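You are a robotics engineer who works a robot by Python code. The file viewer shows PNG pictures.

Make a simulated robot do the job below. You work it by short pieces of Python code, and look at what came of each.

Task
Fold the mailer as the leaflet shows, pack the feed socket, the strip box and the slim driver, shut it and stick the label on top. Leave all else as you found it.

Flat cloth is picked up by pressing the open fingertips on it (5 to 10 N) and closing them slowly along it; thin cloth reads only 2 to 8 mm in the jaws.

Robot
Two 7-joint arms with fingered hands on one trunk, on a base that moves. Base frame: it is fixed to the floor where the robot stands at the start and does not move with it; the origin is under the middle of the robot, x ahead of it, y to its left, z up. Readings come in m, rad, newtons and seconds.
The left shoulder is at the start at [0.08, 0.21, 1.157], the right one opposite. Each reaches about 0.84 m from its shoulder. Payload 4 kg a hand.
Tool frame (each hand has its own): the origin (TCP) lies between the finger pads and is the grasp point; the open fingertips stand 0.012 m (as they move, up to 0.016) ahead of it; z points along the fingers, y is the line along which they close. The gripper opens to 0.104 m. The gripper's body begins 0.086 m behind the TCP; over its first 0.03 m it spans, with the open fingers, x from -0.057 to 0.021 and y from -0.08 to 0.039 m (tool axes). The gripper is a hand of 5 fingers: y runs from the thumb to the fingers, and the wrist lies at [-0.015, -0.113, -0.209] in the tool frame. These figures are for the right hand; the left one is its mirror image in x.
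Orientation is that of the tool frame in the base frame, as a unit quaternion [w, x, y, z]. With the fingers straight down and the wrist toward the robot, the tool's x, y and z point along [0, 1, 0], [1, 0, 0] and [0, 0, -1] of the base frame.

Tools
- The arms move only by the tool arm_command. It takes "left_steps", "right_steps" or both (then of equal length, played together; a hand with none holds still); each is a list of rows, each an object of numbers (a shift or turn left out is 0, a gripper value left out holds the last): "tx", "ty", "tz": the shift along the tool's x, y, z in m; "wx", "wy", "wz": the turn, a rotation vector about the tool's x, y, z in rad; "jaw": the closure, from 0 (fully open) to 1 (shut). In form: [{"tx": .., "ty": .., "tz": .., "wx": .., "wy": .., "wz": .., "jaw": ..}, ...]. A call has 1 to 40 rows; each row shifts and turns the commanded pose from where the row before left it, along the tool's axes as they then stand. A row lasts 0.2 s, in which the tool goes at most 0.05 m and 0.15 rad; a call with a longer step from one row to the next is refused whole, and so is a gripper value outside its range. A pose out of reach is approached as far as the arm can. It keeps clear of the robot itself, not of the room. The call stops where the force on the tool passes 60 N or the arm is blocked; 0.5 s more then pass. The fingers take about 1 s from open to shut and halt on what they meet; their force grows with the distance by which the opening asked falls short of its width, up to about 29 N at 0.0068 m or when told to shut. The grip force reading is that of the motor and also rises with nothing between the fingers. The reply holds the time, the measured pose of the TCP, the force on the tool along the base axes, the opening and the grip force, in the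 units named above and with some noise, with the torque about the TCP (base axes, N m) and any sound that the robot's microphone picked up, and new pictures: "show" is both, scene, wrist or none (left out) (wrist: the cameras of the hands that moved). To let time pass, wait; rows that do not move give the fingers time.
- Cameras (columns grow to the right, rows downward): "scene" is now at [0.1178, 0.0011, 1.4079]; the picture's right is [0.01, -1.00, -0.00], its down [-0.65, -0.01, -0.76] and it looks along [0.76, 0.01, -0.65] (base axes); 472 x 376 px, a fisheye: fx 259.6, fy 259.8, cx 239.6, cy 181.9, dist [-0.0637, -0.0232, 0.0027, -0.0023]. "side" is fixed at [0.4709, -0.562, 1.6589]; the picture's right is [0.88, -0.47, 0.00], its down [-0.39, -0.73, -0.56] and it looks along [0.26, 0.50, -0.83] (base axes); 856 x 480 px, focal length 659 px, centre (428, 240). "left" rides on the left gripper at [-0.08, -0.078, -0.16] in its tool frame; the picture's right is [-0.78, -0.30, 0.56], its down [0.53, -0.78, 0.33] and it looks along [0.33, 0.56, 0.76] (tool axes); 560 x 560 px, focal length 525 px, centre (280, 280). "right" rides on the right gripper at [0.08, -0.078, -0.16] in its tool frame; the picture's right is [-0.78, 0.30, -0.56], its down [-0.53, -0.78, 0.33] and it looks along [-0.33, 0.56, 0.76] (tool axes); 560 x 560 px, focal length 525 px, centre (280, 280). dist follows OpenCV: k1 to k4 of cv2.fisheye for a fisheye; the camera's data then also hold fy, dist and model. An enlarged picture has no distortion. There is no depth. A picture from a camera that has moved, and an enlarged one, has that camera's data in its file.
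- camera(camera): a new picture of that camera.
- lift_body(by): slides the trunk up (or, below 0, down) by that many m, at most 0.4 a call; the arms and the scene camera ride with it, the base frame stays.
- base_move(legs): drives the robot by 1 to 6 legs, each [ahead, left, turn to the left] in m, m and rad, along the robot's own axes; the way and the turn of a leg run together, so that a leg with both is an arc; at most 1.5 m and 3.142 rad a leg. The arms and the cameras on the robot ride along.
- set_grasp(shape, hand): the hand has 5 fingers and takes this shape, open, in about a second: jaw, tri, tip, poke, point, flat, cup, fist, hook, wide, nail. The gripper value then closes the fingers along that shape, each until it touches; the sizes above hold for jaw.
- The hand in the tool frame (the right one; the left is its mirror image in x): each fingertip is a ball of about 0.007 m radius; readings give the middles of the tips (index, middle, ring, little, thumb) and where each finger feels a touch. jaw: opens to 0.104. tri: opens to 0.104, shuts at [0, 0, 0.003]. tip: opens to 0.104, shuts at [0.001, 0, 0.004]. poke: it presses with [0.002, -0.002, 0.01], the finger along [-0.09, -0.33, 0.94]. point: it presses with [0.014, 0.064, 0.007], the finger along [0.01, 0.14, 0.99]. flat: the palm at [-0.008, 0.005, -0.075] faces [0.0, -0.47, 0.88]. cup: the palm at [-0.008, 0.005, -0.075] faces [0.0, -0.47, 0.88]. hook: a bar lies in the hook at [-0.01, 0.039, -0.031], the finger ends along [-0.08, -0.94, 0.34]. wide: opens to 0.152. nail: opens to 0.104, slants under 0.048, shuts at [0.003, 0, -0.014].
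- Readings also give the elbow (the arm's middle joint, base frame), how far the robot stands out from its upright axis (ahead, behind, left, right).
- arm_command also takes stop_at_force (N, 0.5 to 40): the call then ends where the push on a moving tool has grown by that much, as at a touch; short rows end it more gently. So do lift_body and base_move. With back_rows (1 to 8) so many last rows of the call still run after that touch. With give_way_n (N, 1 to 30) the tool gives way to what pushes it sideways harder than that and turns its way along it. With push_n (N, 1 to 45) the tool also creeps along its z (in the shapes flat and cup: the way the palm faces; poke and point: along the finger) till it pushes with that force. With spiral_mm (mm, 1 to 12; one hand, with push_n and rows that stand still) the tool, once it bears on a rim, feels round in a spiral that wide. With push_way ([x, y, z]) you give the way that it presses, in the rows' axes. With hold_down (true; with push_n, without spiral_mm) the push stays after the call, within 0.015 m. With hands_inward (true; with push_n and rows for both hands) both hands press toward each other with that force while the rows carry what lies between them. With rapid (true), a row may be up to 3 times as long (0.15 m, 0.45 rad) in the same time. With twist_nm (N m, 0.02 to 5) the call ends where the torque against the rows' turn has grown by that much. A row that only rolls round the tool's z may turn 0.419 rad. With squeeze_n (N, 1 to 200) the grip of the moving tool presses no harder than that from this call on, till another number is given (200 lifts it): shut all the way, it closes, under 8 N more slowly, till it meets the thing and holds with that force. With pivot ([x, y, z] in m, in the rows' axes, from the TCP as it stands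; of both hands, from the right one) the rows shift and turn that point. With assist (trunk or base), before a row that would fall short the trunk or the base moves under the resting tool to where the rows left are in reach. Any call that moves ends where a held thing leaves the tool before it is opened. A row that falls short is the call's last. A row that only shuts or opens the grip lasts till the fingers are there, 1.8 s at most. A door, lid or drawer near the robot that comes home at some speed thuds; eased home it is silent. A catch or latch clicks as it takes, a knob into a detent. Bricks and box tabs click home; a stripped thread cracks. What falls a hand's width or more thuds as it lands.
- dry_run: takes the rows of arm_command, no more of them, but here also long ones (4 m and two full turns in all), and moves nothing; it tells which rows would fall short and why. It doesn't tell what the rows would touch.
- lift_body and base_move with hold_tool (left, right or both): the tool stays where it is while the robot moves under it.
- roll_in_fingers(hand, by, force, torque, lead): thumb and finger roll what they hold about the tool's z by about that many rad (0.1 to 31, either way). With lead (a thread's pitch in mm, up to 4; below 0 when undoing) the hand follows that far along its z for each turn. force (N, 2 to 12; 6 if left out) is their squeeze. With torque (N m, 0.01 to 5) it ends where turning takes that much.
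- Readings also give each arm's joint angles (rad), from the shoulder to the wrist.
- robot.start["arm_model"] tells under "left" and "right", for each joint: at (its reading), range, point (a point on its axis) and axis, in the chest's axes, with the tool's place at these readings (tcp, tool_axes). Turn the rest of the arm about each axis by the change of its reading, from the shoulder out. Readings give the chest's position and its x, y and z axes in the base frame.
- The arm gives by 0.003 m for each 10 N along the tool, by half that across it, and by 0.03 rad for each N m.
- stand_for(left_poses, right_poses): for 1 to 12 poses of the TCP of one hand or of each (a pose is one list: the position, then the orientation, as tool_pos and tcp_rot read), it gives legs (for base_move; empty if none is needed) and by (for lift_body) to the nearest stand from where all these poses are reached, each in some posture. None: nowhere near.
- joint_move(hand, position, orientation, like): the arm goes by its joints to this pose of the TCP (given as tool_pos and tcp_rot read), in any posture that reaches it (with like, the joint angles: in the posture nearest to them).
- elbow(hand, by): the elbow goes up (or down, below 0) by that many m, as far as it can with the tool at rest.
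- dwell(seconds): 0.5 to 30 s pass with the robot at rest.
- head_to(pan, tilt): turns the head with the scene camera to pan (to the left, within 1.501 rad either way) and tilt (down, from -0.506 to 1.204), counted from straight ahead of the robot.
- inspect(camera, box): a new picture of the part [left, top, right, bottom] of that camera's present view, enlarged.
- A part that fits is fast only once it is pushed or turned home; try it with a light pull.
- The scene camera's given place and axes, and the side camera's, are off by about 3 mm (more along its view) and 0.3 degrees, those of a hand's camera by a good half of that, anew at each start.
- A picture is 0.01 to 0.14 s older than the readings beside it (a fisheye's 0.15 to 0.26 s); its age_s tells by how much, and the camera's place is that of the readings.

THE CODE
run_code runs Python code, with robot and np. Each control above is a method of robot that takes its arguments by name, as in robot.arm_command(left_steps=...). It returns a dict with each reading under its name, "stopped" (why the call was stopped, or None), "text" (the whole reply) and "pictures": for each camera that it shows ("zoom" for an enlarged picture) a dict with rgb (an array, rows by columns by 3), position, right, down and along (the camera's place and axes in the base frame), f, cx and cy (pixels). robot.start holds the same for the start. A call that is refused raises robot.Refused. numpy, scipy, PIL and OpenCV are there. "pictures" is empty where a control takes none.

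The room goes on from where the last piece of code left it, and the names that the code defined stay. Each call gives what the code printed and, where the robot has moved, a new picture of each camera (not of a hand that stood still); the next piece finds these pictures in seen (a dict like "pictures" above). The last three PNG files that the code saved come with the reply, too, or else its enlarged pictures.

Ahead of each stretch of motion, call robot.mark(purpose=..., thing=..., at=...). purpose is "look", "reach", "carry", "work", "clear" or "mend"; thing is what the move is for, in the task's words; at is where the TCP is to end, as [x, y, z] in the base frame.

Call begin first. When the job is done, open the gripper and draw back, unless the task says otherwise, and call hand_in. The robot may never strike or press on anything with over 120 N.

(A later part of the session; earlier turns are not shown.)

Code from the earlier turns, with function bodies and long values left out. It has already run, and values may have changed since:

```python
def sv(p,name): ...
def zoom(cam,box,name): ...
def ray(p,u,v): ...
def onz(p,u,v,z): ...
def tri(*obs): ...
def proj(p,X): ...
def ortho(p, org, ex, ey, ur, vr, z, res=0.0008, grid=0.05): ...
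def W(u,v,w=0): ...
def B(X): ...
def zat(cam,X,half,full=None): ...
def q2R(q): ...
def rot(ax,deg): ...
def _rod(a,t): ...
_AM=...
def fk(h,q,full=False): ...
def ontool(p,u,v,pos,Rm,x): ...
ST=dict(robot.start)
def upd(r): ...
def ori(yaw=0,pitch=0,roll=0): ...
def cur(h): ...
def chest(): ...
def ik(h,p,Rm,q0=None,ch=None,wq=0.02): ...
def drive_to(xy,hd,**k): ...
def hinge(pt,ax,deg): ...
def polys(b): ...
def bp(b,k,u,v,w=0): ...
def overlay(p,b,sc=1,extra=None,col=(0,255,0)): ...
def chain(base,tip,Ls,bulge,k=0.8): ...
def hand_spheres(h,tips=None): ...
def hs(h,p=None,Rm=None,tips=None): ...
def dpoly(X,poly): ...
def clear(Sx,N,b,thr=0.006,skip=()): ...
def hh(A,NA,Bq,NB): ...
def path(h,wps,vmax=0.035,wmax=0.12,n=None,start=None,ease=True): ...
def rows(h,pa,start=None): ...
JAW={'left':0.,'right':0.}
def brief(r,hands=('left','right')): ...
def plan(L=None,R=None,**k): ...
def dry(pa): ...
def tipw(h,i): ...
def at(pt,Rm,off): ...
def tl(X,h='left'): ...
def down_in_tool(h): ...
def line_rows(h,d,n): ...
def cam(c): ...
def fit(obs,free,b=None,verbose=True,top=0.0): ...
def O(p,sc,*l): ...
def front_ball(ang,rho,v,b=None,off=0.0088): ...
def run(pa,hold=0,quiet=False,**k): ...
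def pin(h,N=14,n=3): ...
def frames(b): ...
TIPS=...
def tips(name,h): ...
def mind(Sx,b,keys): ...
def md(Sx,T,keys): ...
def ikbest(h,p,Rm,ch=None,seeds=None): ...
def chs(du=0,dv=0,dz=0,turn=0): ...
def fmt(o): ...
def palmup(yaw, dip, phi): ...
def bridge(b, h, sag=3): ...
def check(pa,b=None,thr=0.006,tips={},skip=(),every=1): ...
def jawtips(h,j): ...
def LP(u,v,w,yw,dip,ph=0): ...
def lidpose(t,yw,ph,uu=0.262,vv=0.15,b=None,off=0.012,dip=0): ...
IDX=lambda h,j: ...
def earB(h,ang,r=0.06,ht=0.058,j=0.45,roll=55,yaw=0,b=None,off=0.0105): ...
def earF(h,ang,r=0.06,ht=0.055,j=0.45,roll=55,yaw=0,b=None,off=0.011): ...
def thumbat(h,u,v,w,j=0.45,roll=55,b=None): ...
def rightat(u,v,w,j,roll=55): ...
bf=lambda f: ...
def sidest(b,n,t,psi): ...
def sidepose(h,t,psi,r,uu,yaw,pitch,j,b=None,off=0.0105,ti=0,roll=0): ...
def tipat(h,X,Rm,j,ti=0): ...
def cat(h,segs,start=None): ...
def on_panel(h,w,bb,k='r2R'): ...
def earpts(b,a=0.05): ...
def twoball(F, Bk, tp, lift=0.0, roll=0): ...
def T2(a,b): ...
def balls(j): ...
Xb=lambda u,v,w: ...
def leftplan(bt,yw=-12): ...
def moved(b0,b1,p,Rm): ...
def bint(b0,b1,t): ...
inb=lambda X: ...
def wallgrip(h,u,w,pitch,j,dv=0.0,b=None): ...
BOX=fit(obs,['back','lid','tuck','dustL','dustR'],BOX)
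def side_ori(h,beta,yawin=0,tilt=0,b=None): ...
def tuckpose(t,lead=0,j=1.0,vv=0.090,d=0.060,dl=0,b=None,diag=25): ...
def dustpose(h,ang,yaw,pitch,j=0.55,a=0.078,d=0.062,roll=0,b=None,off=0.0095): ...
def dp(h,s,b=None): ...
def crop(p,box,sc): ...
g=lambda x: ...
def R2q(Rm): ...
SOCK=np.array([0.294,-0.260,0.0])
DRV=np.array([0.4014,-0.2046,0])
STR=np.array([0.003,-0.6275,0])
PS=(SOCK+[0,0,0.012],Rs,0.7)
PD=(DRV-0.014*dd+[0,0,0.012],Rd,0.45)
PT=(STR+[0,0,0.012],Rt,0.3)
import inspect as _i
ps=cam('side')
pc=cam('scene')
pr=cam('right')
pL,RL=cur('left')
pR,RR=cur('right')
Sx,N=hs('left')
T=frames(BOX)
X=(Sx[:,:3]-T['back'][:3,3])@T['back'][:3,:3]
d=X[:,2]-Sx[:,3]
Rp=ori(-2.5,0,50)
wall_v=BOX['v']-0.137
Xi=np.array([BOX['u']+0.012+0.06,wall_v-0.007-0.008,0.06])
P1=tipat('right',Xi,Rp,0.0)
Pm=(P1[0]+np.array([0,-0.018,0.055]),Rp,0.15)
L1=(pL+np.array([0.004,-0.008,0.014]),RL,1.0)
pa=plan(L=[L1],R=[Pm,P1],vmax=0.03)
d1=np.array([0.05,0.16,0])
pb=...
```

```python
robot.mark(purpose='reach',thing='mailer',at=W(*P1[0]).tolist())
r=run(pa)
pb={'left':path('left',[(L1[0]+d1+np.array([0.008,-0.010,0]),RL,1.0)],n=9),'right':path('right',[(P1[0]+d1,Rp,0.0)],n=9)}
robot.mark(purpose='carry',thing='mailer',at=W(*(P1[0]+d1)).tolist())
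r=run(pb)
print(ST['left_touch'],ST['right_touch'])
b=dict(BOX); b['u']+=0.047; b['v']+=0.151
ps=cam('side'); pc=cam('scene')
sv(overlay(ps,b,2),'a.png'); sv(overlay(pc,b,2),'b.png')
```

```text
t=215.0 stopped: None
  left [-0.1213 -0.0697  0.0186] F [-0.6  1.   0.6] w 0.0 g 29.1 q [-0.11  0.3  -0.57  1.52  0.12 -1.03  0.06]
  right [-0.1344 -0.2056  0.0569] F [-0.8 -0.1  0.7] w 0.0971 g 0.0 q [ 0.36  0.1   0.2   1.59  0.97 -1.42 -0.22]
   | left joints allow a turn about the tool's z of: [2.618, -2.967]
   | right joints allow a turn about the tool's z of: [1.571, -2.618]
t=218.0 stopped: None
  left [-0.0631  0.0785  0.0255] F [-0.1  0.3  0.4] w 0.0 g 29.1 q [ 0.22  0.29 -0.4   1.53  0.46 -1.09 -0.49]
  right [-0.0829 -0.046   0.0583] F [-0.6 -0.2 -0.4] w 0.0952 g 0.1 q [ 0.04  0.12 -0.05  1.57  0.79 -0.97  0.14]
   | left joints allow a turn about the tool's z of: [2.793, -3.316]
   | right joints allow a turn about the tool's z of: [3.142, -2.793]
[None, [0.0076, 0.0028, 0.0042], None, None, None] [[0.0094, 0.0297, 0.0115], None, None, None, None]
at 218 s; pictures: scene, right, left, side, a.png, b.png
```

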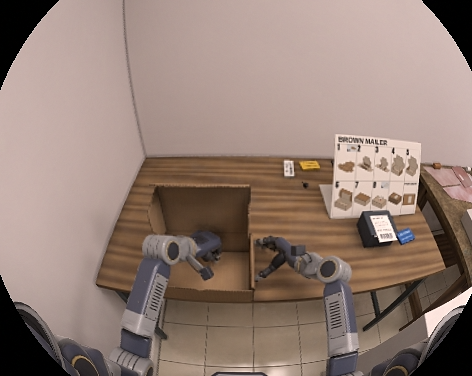

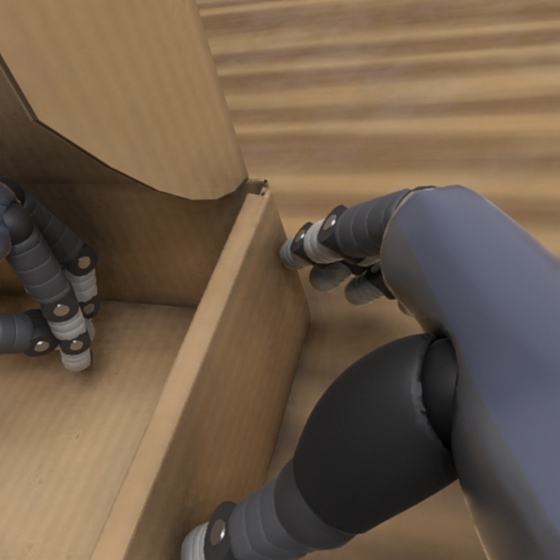

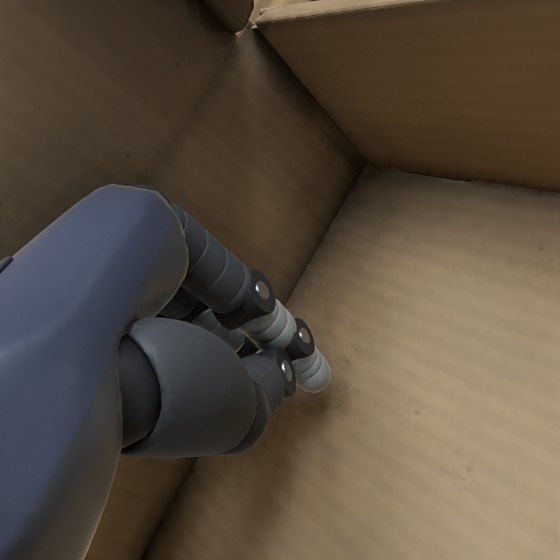

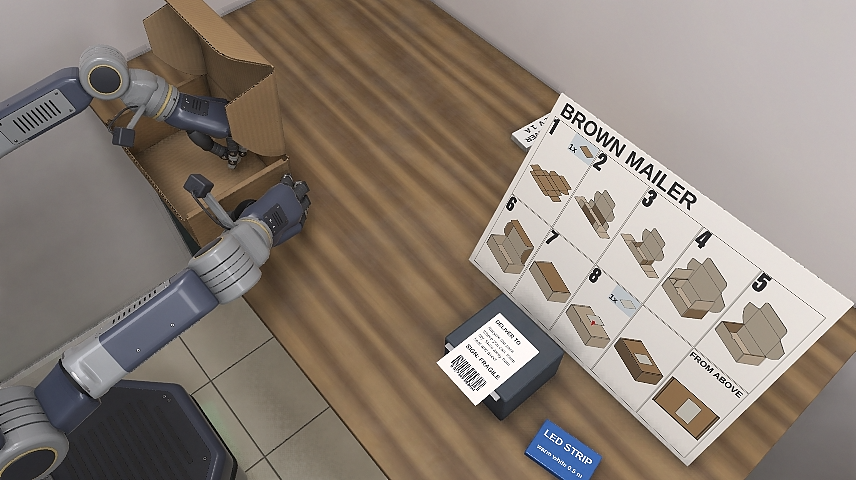

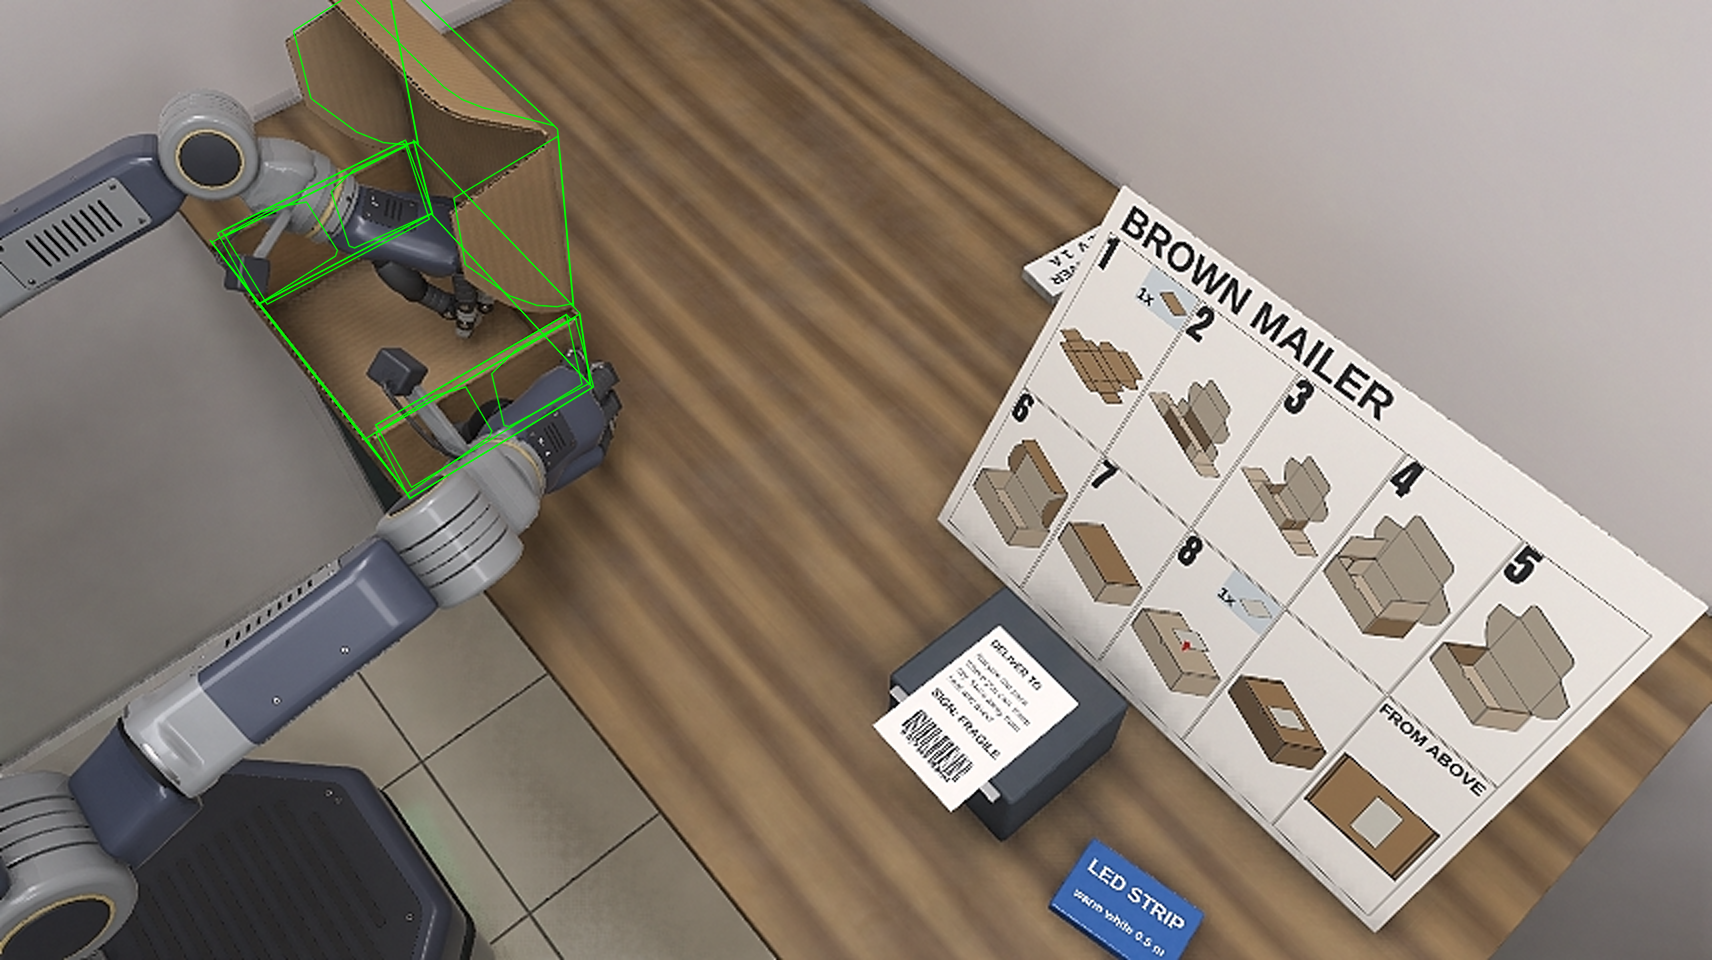

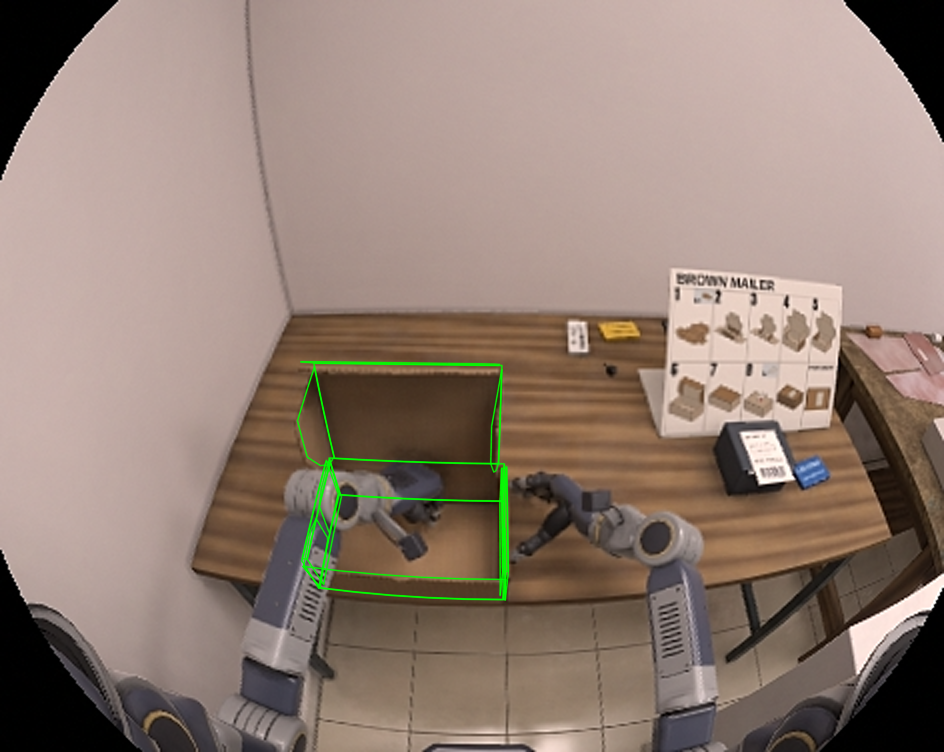

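```python
BOX.update(u=b['u'],v=b['v'])
pL,RL=cur('left')
robot.mark(purpose='carry',thing='mailer',at=W(*(pL+np.array([0.225,0,0]))).tolist())
r=upd(robot.base_move(legs=[[0.225,0,0]])); brief(r)
print(ST['robot x, y, heading'],B([*ST['robot x, y, heading'][:2],0.78]))
b=dict(BOX); b['u']+=0.225
ps=cam('side'); pc=cam('scene')
sv(overlay(ps,b,2),'a.png'); sv(overlay(pc,b,2),'b.png')
```

```text
t=226.4 stopped: None
  left [0.1577 0.0781 0.0246] F [-0.6  0.3  0.7] w 0.0 g 29.1 q [ 0.22  0.29 -0.4   1.53  0.46 -1.09 -0.49]
  right [ 0.1394 -0.0466  0.0587] F [0.  0.2 0.4] w 0.0951 g 0.0 q [ 0.04  0.12 -0.05  1.57  0.79 -0.97  0.14]
   | left_touch: [-, -, [0.0308, 0.0349, -0.034], -, -]
[0.2402, 0.1025, 0.217] [-0.3721 -0.0031 -0.001 ]
at 226 s; pictures: scene, right, left, side, a.png, b.png
```

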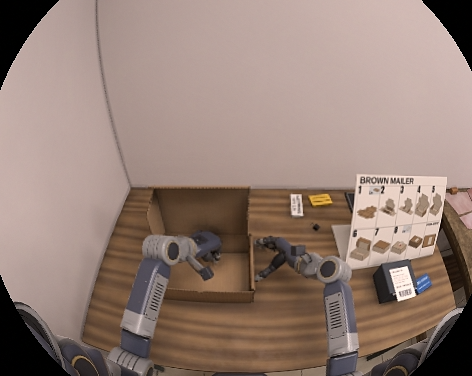

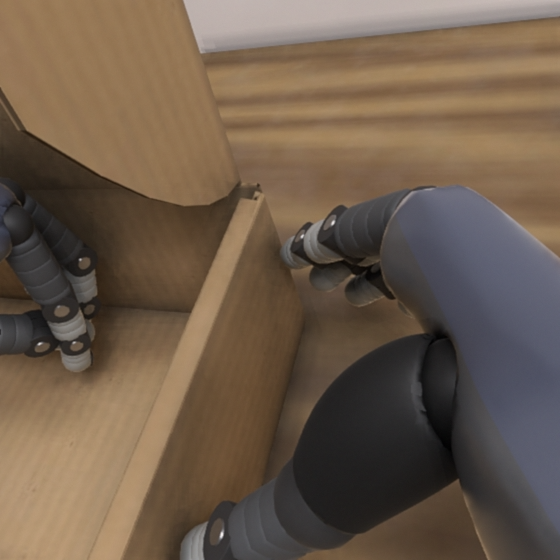

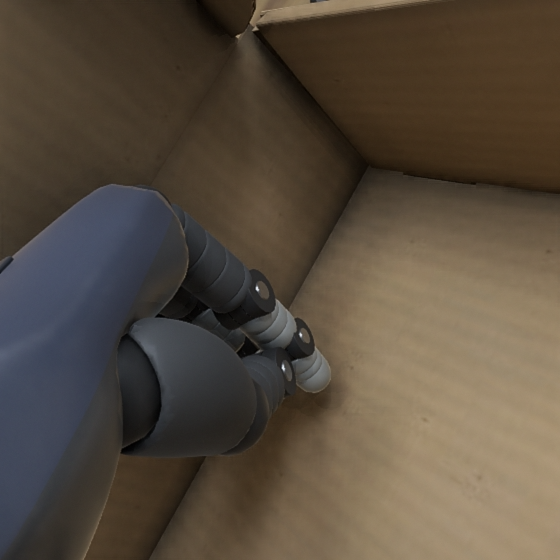

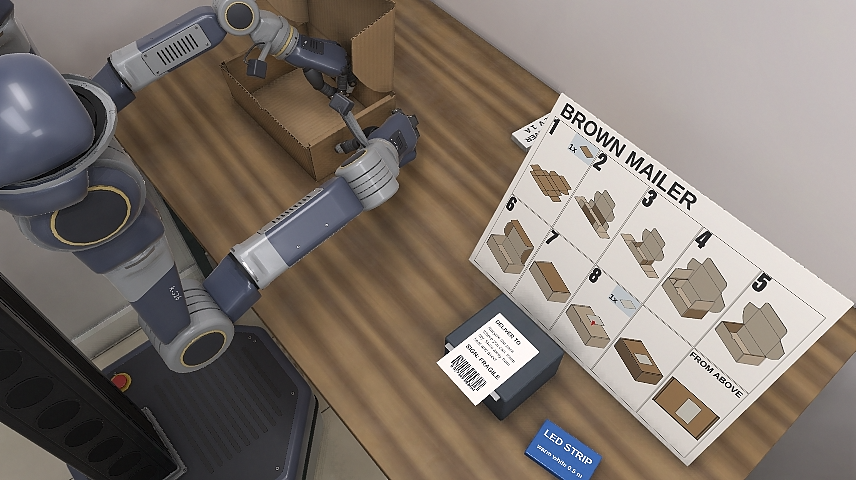

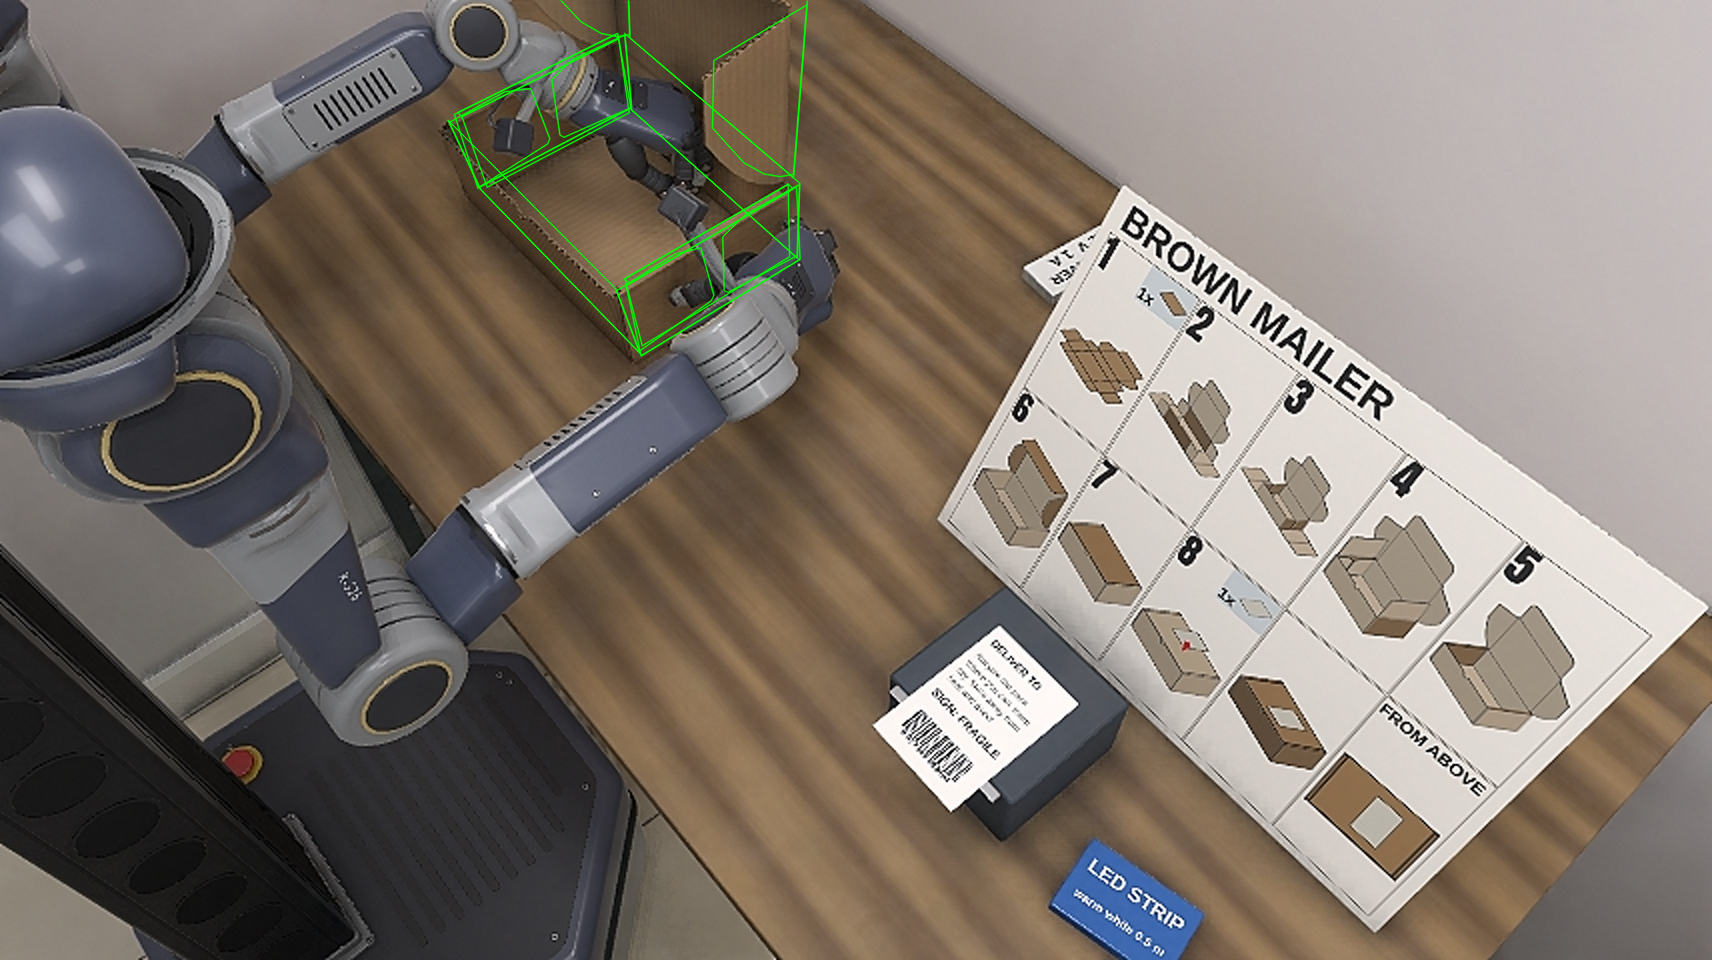

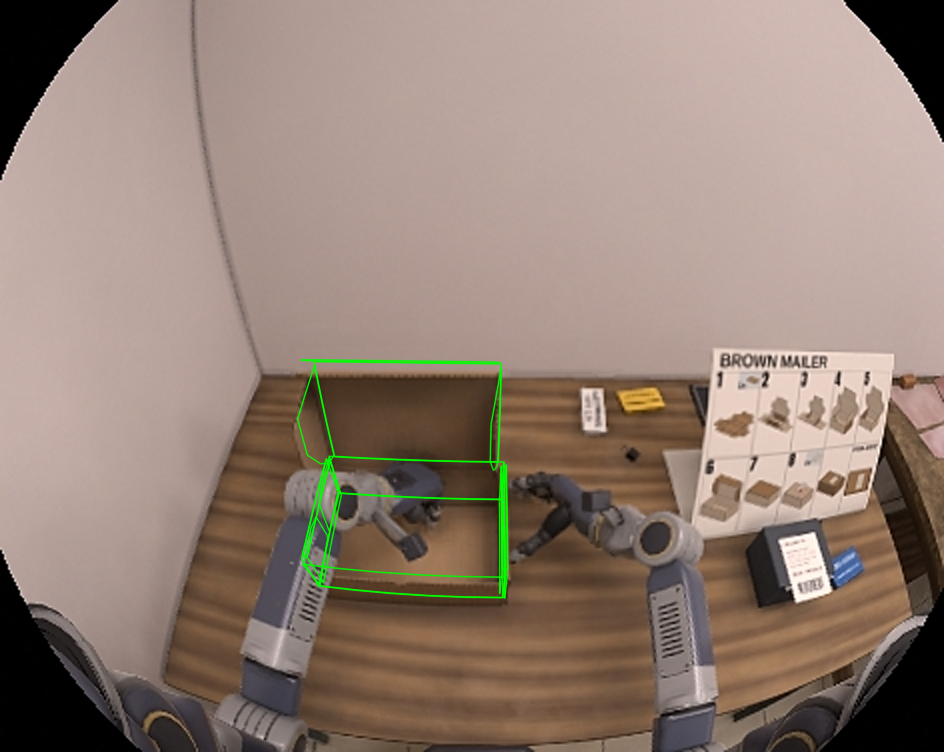

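```python
z1=zoom('side',(200,0,440,200),'a.png')
z2=zoom('scene',(130,170,280,320),'b.png')
print(z1['rgb'].shape,z2['rgb'].shape)
```

```text
(480, 856, 3) (472, 472, 3)
at 229 s; pictures: a.png, b.png
```

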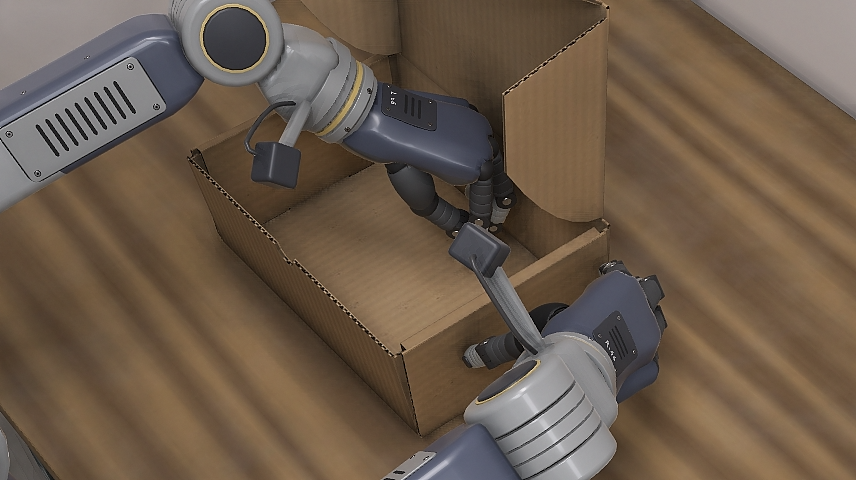

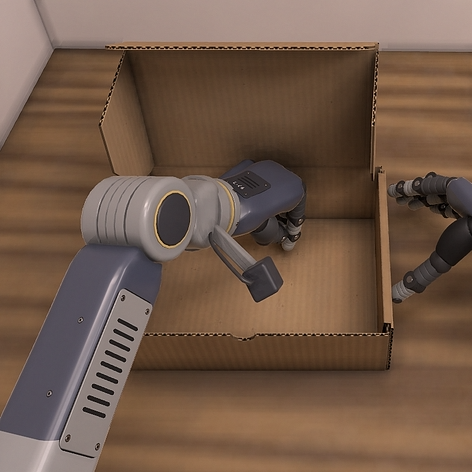

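```python
obs=[(z1,419,435,'base',(-0.0875,-0.135,-0.002)),(z1,220,235,'base',(-0.0875,0.135,-0.002)),(z1,189,158,'front',(-0.1745,0.131)),(z1,397,355,'front',(-0.1745,-0.131)),
(z1,608,7,'lid',(0.343,-0.1225)),(z1,503,95,'dustR',(0.309,-0.2015)),(z1,603,219,'lid',(0.1735,-0.1225)),
(z2,388,335,'front',(-0.1745,-0.131)),(z2,388,370,'base',(-0.0875,-0.135,-0.002)),(z2,100,124,'dustL',(0.309,0.2015)),(z2,125,52,'dustL',(0.337,0.1225)),(z2,378,50,'tuck',(0.405,-0.118)),(z2,106,47,'tuck',(0.405,0.118))]
b=fit(obs,['u','v','yaw','front','back','lid','dustR','dustL','tuck'],b)
sv(overlay(z1,b,2),'a.png'); sv(overlay(z2,b,2),'b.png')
```

```text
{'u': 0.1137, 'v': 0.099, 'yaw': 0.3535, 'front': 85.5023, 'back': 84.6392, 'lid': 1.0084, 'dustR': 93.4063, 'dustL': 84.3908, 'tuck': 57.3097} res mm [ 1.2  2.6 -0.4  1.2 -2.6 -4.1 -4.  -0.6 -1.4  0.3 -0.5  0.5 -0.7 -0.2  1.7 -2.8  2.3 -1.5 -0.1  1.4  1.8 -4.3 -1.1 -1.   0.1  0.9]
at 229 s; pictures: a.png, b.png
```

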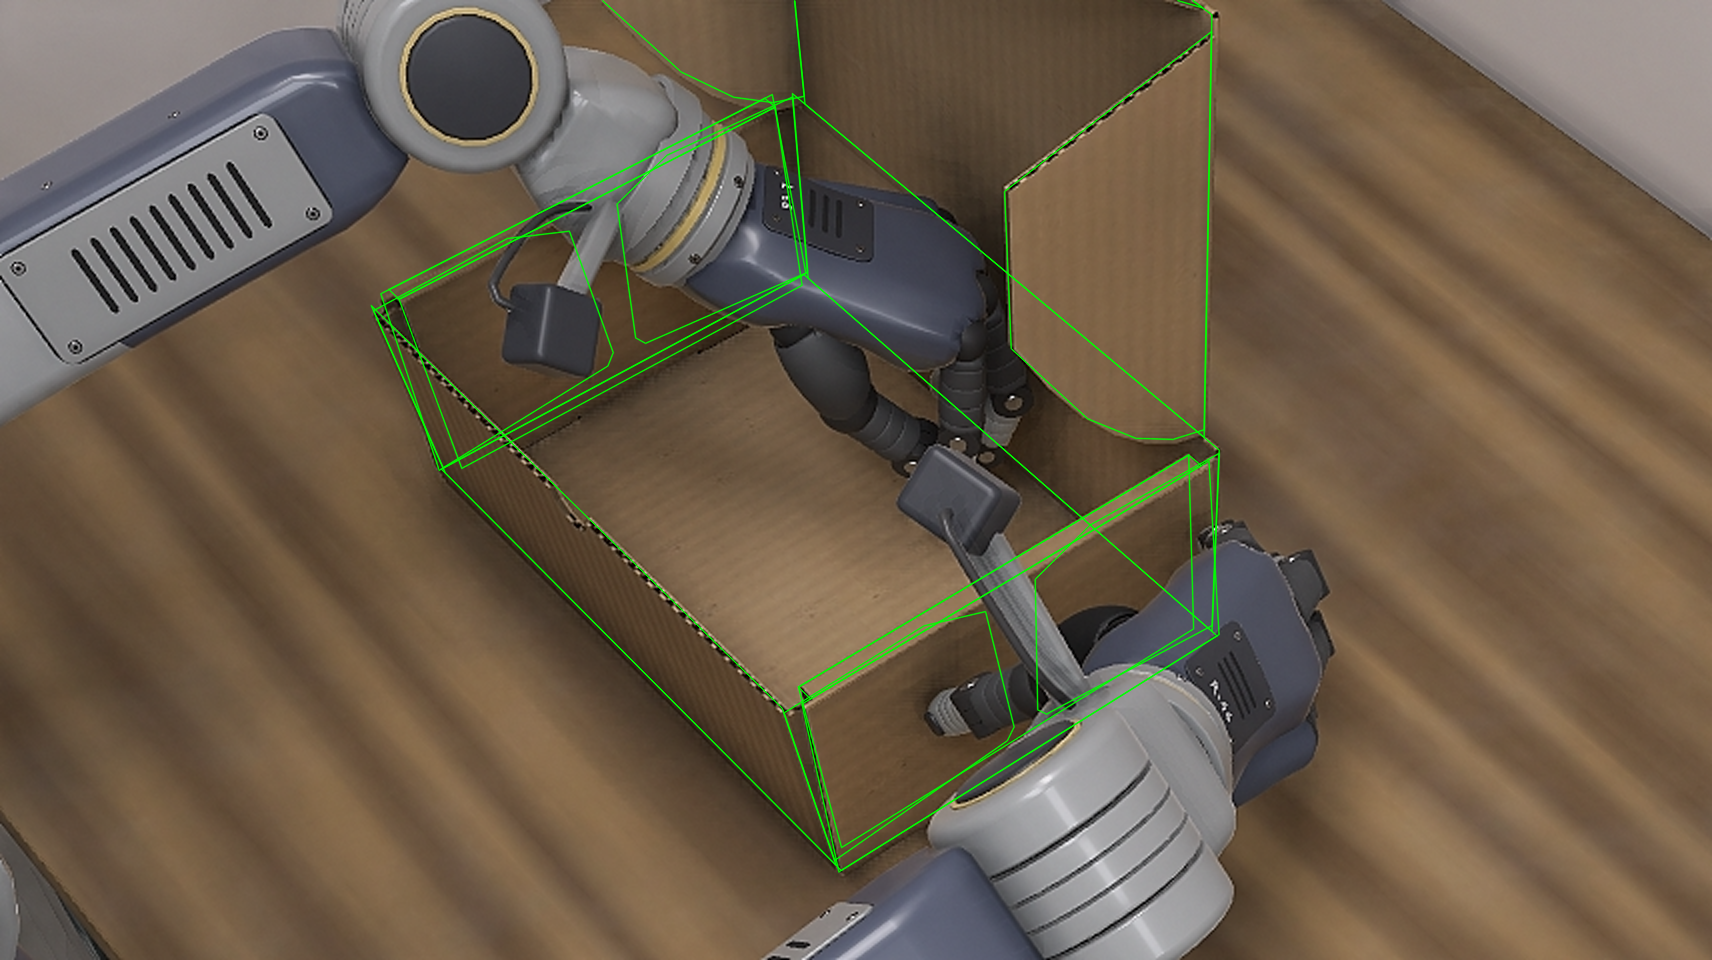

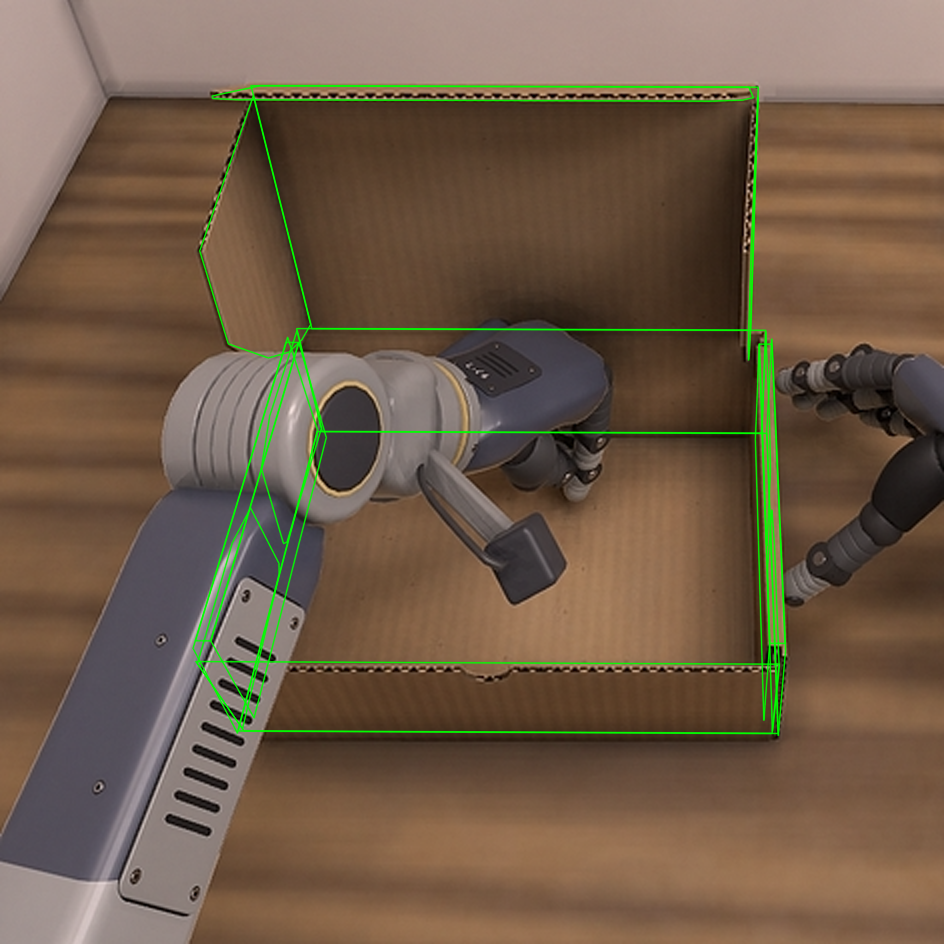

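```python
BOX=dict(b); BOX['dustR']=95
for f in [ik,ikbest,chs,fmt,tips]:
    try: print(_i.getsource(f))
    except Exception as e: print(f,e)
print(PS,PD,PT,SOCK,DRV,STR)
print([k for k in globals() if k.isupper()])
```

```text
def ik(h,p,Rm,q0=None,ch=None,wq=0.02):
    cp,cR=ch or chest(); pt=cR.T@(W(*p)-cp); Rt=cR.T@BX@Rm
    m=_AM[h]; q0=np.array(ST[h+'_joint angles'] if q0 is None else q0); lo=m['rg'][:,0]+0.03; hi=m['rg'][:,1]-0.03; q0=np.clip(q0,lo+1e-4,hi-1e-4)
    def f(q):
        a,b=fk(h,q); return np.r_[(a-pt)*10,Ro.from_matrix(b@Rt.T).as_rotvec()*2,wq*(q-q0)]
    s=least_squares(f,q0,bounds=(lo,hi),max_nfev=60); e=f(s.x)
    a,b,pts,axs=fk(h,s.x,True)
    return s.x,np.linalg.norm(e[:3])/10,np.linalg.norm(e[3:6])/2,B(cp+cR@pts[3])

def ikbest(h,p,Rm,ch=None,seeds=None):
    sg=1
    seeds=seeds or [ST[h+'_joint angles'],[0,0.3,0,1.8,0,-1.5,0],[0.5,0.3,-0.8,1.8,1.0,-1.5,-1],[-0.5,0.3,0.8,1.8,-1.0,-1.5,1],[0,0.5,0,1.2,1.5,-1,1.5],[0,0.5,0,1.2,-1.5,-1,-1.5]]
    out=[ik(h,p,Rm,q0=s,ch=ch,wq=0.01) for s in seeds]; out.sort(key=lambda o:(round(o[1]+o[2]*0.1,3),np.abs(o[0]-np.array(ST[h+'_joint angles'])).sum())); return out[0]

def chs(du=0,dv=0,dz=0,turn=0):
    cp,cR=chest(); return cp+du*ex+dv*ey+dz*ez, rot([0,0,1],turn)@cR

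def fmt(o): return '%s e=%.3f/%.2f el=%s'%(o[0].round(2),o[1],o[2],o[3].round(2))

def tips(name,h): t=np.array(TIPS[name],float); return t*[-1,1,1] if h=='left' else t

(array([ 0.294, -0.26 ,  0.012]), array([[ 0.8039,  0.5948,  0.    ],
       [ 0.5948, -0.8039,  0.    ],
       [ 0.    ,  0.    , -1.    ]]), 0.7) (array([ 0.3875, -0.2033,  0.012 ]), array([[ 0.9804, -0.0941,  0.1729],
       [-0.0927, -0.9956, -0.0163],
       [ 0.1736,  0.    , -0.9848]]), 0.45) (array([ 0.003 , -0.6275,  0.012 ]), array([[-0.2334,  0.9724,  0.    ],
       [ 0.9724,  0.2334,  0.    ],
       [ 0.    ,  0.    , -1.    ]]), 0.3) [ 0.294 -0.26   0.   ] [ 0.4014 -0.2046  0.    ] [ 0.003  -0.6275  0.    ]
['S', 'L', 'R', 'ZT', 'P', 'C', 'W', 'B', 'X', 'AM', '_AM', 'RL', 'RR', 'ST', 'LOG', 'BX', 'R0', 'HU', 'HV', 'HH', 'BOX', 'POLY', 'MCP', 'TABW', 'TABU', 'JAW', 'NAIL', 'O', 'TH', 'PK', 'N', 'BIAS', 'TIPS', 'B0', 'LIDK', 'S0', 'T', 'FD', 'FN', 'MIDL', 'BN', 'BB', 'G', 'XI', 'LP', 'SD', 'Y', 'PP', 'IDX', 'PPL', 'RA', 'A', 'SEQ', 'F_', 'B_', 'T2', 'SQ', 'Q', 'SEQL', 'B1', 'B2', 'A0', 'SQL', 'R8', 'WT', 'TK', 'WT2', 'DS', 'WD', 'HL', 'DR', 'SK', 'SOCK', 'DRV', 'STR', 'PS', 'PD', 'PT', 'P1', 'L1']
at 229 s; pictures: none, as the robot has not moved
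```

```python
print(TIPS)
def inbox(u,v,w): return bp(BOX,'base',u,v,w)
Y0=BOX['yaw']
poses={'sock':PS[:2],'sockP':(inbox(-0.035,0.062,0.012),ori(Y0+10)),'strip':PT[:2],'stripP':(inbox(-0.03,-0.035,0.012),ori(Y0)),'drv':PD[:2],'drvP':(inbox(0.025,0.03,0.012),ori(Y0,0,10))}
for du,dz in [(0.08,0),(0.12,0),(0.12,-0.05),(0.15,0)]:
    print(du,dz)
    for k,(p,Rm) in poses.items(): print('  ',k,fmt(ikbest('right',p,Rm,ch=chs(du,0,dz))))
print(_AM['right']['rg'])
```

```text
{'poke': [[0.0029, -0.0012, 0.0025], [-0.0088, -0.0043, -0.0464], [-0.0256, -0.0067, -0.0549], [-0.0375, -0.0081, -0.0619], [0.0061, -0.0028, -0.0408]], 'jaw': [[0.006, 0.059, 0.003], [-0.011, 0.059, 0.004], [-0.028, 0.06, 0], [-0.043, 0.057, -0.019], [0, -0.06, 0.002]], 'jawshut': [[0.006, 0.007, 0.004], [-0.011, 0.007, 0.004], [-0.027, 0.008, 0], [-0.042, 0.01, -0.012], [0, -0.008, 0.003]], 'point': [[0.014, 0.063, 0.0], [-0.0088, -0.0043, -0.0464], [-0.0256, -0.0067, -0.0549], [-0.0375, -0.0081, -0.0619], [0.0061, -0.0028, -0.0408]], 'flat': [[0.014, 0.102, -0.024], [-0.008, 0.106, -0.02], [-0.03, 0.1, -0.025], [-0.053, 0.085, -0.035], [0.042, 0.02, -0.03]]}
0.08 0
   sock [-0.08  0.54 -0.01  1.18 -0.54 -1.37  1.03] e=0.000/0.00 el=[-0.08 -0.2   0.16]
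   sockP [-0.8   0.41 -0.39  1.39 -0.38 -1.41  0.99] e=0.000/0.00 el=[-0.14 -0.14  0.14]
   strip [ 1.32  0.67  0.01  0.97  0.64 -1.63 -1.53] e=0.000/0.00 el=[-0.17 -0.38  0.18]
   stripP [-0.8   0.18 -0.18  1.65 -0.49 -1.45  0.94] e=0.000/0.00 el=[-0.19 -0.19  0.13]
   drv [-0.21  1.18 -0.3   0.06 -0.38 -1.34  2.14] e=0.007/0.04 el=[ 0.05 -0.16  0.3 ]
   drvP [-0.66  0.37 -0.3   1.41 -0.34 -1.27  1.04] e=0.000/0.00 el=[-0.14 -0.16  0.14]
0.12 0
   sock [ 0.02  0.41 -0.16  1.36 -0.5  -1.44  1.05] e=0.000/0.00 el=[-0.07 -0.22  0.14]
   sockP [-1.14  0.33 -0.04  1.46 -0.52 -1.43  0.97] e=0.000/0.00 el=[-0.14 -0.14  0.14]
   strip [ 1.56  0.66 -0.27  1.01  0.81 -1.63 -1.52] e=0.000/0.00 el=[-0.18 -0.38  0.18]
   stripP [-0.76  0.12 -0.34  1.72 -0.53 -1.51  1.03] e=0.000/0.00 el=[-0.16 -0.21  0.13]
   drv [-0.21  0.98 -0.15  0.44 -0.54 -1.53  2.06] e=0.000/0.00 el=[ 0.06 -0.17  0.24]
   drvP [-0.95  0.28 -0.02  1.51 -0.44 -1.29  1.04] e=0.000/0.00 el=[-0.14 -0.16  0.13]
0.12 -0.05
   sock [ 0.03  0.47 -0.17  1.46 -0.48 -1.58  0.98] e=0.000/0.00 el=[-0.06 -0.22  0.1 ]
   sockP [-1.21  0.4   0.05  1.56 -0.54 -1.56  0.87] e=0.000/0.00 el=[-0.14 -0.12  0.09]
   strip [ 1.33  0.69  0.15  1.12  0.57 -1.84 -1.54] e=0.000/0.00 el=[-0.13 -0.38  0.13]
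   stripP [-0.87  0.19 -0.22  1.83 -0.52 -1.66  0.94] e=0.000/0.00 el=[-0.15 -0.19  0.08]
   drv [-0.21  0.98 -0.1   0.61 -0.58 -1.66  1.95] e=0.000/0.00 el=[ 0.06 -0.17  0.19]
   drvP [-0.7   0.36 -0.34  1.61 -0.35 -1.47  1.05] e=0.000/0.00 el=[-0.1  -0.16  0.09]
0.15 0
   sock [ 0.01  0.31 -0.14  1.49 -0.51 -1.46  1.03] e=0.000/0.00 el=[-0.07 -0.22  0.13]
   sockP [-1.16  0.3  -0.11  1.51 -0.53 -1.49  1.05] e=0.000/0.00 el=[-0.11 -0.15  0.13]
   strip [ 1.66  0.65 -0.35  1.03  0.86 -1.66 -1.55] e=0.000/0.00 el=[-0.17 -0.38  0.18]
   stripP [-0.73  0.08 -0.45  1.77 -0.56 -1.56  1.1 ] e=0.000/0.00 el=[-0.14 -0.22  0.13]
   drv [-0.23  0.83 -0.07  0.7  -0.61 -1.62  1.99] e=0.000/0.00 el=[ 0.06 -0.17  0.21]
   drvP [-0.93  0.23 -0.13  1.57 -0.46 -1.34  1.12] e=0.000/0.00 el=[-0.11 -0.17  0.13]
[[-1.8675  1.8675]
 [-1.1519  2.1642]
 [-2.5656  2.5656]
 [ 0.0349  2.5656]
 [-2.8623  2.8623]
 [-2.0071  2.0071]
 [-3.002   3.002 ]]
at 229 s; pictures: none, as the robot has not moved
```

```python
pL,RL=cur('left'); pR,RR=cur('right')
Lw=[(pL+np.array([-0.035,0.005,0.045]),RL,1.0),(np.array([0.075,0.115,0.135]),ori(-25,12),0.9),(np.array([0.02,0.24,0.165]),ori(-10,17),0.7),(np.array([-0.02,0.345,0.17]),ori(0,20),0.5)]
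Rw=[(pR+np.array([0,-0.05,0.02]),ori(-8,0,42),0.1),(np.array([0.135,-0.165,0.10]),ori(-30,0,18),0.4),(np.array([0.135,-0.215,0.10]),ori(-53.5),0.6)]
pa=plan(L=Lw,R=Rw,vmax=0.042,wmax=0.13)
check(pa,thr=0.02); dry(pa)
def board_clear(Sx):
    # leaflet board as a plane patch
    a=np.array([0.117,0,0.]); d=np.array([0.266-0.117,0,0.263]); Lb=np.linalg.norm(d); d/=Lb
    X=Sx[:,:3]-a; s=np.clip(X@d,0,Lb); v=np.clip(Sx[:,1],-0.742,-0.322)
    Q=a+s[:,None]*d; Q[:,1]=v
    return (np.linalg.norm(Sx[:,:3]-Q,axis=1)-Sx[:,3]).min()
print([round(board_clear(hs('right',p,R_,jawtips('right',j))[0]),3) for p,R_,j in pa['right']])
p,R_,j=pa['right'][-1]
print([round(board_clear(hs('right',p+[d,0,0],R_,jawtips('right',j))[0]),3) for d in np.linspace(0,0.14,8)])
print([clear(*hs('right',p+[d,0,0],R_,jawtips('right',j)),BOX,0.04) for d in np.linspace(0,0.14,4)])
p,R_,j=pa['left'][-1]
print([clear(*hs('left',p+[d,0,0],R_,jawtips('left',j)),BOX,0.06) for d in np.linspace(0,0.14,4)], fmt(ik('left',p,R_)))
```

```text
0 ('l', [0.145, 0.079, 0.04], ['back/lit1:8', 'lid/lit1:9']) ('r', [0.139, -0.067, 0.067], ['sR/th3:19']) idx1-idx3:110 
1 ('l', [0.121, 0.083, 0.071], []) ('r', [0.139, -0.099, 0.08], []) idx1-th3:145 
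2 ('l', [0.098, 0.094, 0.106], []) ('r', [0.139, -0.119, 0.087], []) idx2-th3:172 
3 ('l', [0.078, 0.112, 0.133], []) ('r', [0.137, -0.134, 0.093], []) palm-cam:193 
4 ('l', [0.06, 0.138, 0.146], []) ('r', [0.136, -0.147, 0.098], []) palm-cam:205 
5 ('l', [0.044, 0.174, 0.156], []) ('r', [0.135, -0.16, 0.1], []) palm-cam:231 
6 ('l', [0.03, 0.215, 0.162], []) ('r', [0.135, -0.173, 0.1], []) palm-cam:269 
7 ('l', [0.015, 0.252, 0.166], []) ('r', [0.135, -0.186, 0.1], []) cam-wrist:296 
8 ('l', [0.001, 0.289, 0.168], []) ('r', [0.135, -0.198, 0.1], []) cam-wrist:324 
9 ('l', [-0.013, 0.326, 0.17], []) ('r', [0.135, -0.21, 0.1], []) cam-wrist:355 
10 ('l', [-0.02, 0.345, 0.17], []) ('r', [0.135, -0.215, 0.1], []) cam-wrist:371 
dry: every row is in reach
left fingertips at the last pose, as now bent (base frame): [[0.507, 0.514, 0.949], [0.508, 0.534, 0.949], [0.504, 0.547, 0.952], [0.497, 0.562, 0.964], [0.513, 0.524, 0.955]]
right fingertips at the last pose, as now bent (base frame): [[0.829, -0.027, 0.878], [0.818, -0.04, 0.877], [0.807, -0.054, 0.881], [0.795, -0.062, 0.9], [0.736, 0.045, 0.88]]
[np.float64(0.144), np.float64(0.119), np.float64(0.109), np.float64(0.101), np.float64(0.092), np.float64(0.086), np.float64(0.08), np.float64(0.073), np.float64(0.069), np.float64(0.064), np.float64(0.062)]
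[np.float64(0.062), np.float64(0.053), np.float64(0.046), np.float64(0.039), np.float64(0.037), np.float64(0.041), np.float64(0.049), np.float64(0.056)]
[[], [], [], []]
[[], [], [], []] [ 0.79 -0.09  0.21  2.31  0.8  -1.54 -0.72] e=0.000/0.00 el=[-0.32  0.17  0.13]
at 231 s; pictures: scene, side
```

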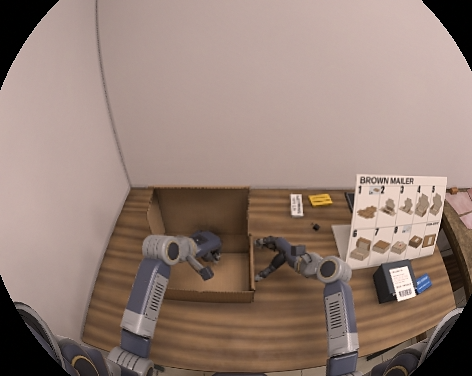

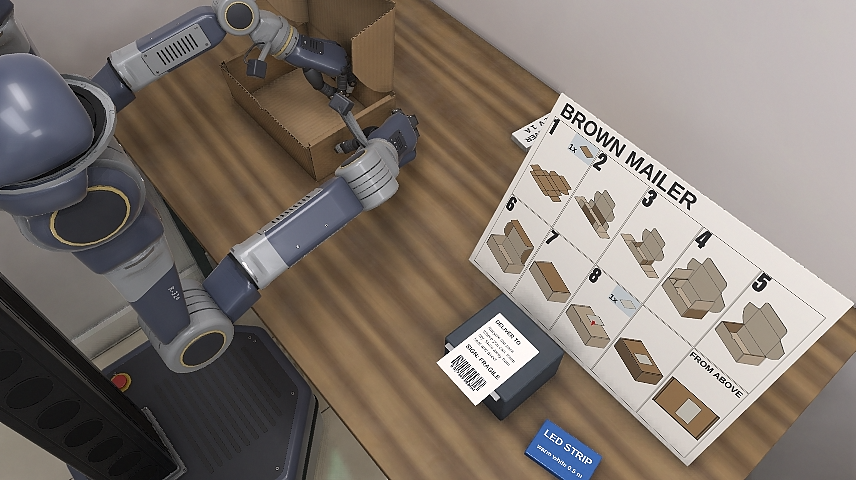

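```python
Lw=[(pL+np.array([-0.035,0.005,0.045]),RL,1.0),(np.array([0.08,0.115,0.135]),ori(-25,12),0.9),(np.array([0.04,0.24,0.165]),ori(-10,17),0.7),(np.array([0.015,0.35,0.17]),ori(0,20),0.5)]
Rw=[(pR+np.array([0,-0.05,0.02]),ori(-8,0,42),0.0),(np.array([0.137,-0.155,0.095]),ori(-30,0,18),0.0),(np.array([0.137,-0.195,0.095]),ori(-53.5),0.0)]
pa=plan(L=Lw,R=Rw,vmax=0.042,wmax=0.13)
p,R_,j=pa['right'][-1]
bc=[round(float(board_clear(hs('right',p+[d,0,0],R_,jawtips('right',j))[0])),3) for d in np.linspace(0,0.14,8)]; print(bc)
cc=[clear(*hs('right',p+[d,0,0],R_,jawtips('right',j)),BOX,0.04) for d in np.linspace(0,0.14,8)]; print(cc)
p,R_,j=pa['left'][-1]
print([clear(*hs('left',p+[d,0,0],R_,jawtips('left',j)),BOX,0.06) for d in np.linspace(0,0.14,4)])
assert min(bc)>0.025
robot.mark(purpose='clear',thing='mailer',at=W(*Lw[-1][0]).tolist())
r=run(pa)
robot.mark(purpose='reach',thing='feed socket',at=W(0.277,-0.195,0.095).tolist())
r=upd(robot.base_move(legs=[[0.14,0,0]])); brief(r)
r=upd(robot.set_grasp(shape='tip',hand='right')); JAW['right']=0.0; print(ST['right_fingertips'],ST['right_gripper_width'])
print(B([*ST['robot x, y, heading'][:2],0.78]))
```

```text
[0.058, 0.053, 0.047, 0.046, 0.05, 0.055, 0.063, 0.074]
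[[], ['tuck/cam:39', 'dustR/cam:38'], ['lid/cam:37', 'tuck/cam:35', 'dustR/cam:35'], ['lid/cam:31', 'tuck/cam:34', 'dustR/cam:32'], ['lid/cam:32', 'tuck/cam:36', 'dustR/cam:33'], ['lid/cam:39', 'tuck/wrist:37'], ['tuck/wrist:38'], []]
[[], [], [], []]
t=233.6 stopped: None
  left [0.0144 0.3502 0.1689] F [ 0.1 -1.  -0.7] w 0.0502 g 0.1 q [ 0.74  0.    0.15  2.24  0.71 -1.49 -0.65]
  right [ 0.1353 -0.1958  0.096 ] F [-0.2 -0.8  0.2] w 0.0951 g 0.1 q [-0.15  0.44 -0.16  1.63 -0.55 -1.79  1.04]
   | left joints allow a turn about the tool's z of: [3.84, -1.745]
   | right joints allow a turn about the tool's z of: [2.269, -4.363]
t=235.6 stopped: None
  left [0.1553 0.3491 0.1692] F [-0.3  0.7 -0.1] w 0.0502 g 0.0 q [ 0.74  0.    0.15  2.24  0.71 -1.49 -0.65]
  right [ 0.2755 -0.1968  0.0959] F [ 0.2 -0.5  0.3] w 0.0951 g 0.0 q [-0.15  0.44 -0.16  1.63 -0.55 -1.79  1.04]
[[0.0001, 0.0592, 0.0016], [-0.0085, -0.003, -0.0416], [-0.0245, -0.0082, -0.0529], [-0.0357, -0.0095, -0.057], [0.0013, -0.059, 0.0009]] 0.0919
[-0.2339 -0.0001 -0.001 ]
at 237 s; pictures: scene, right, left, side
```

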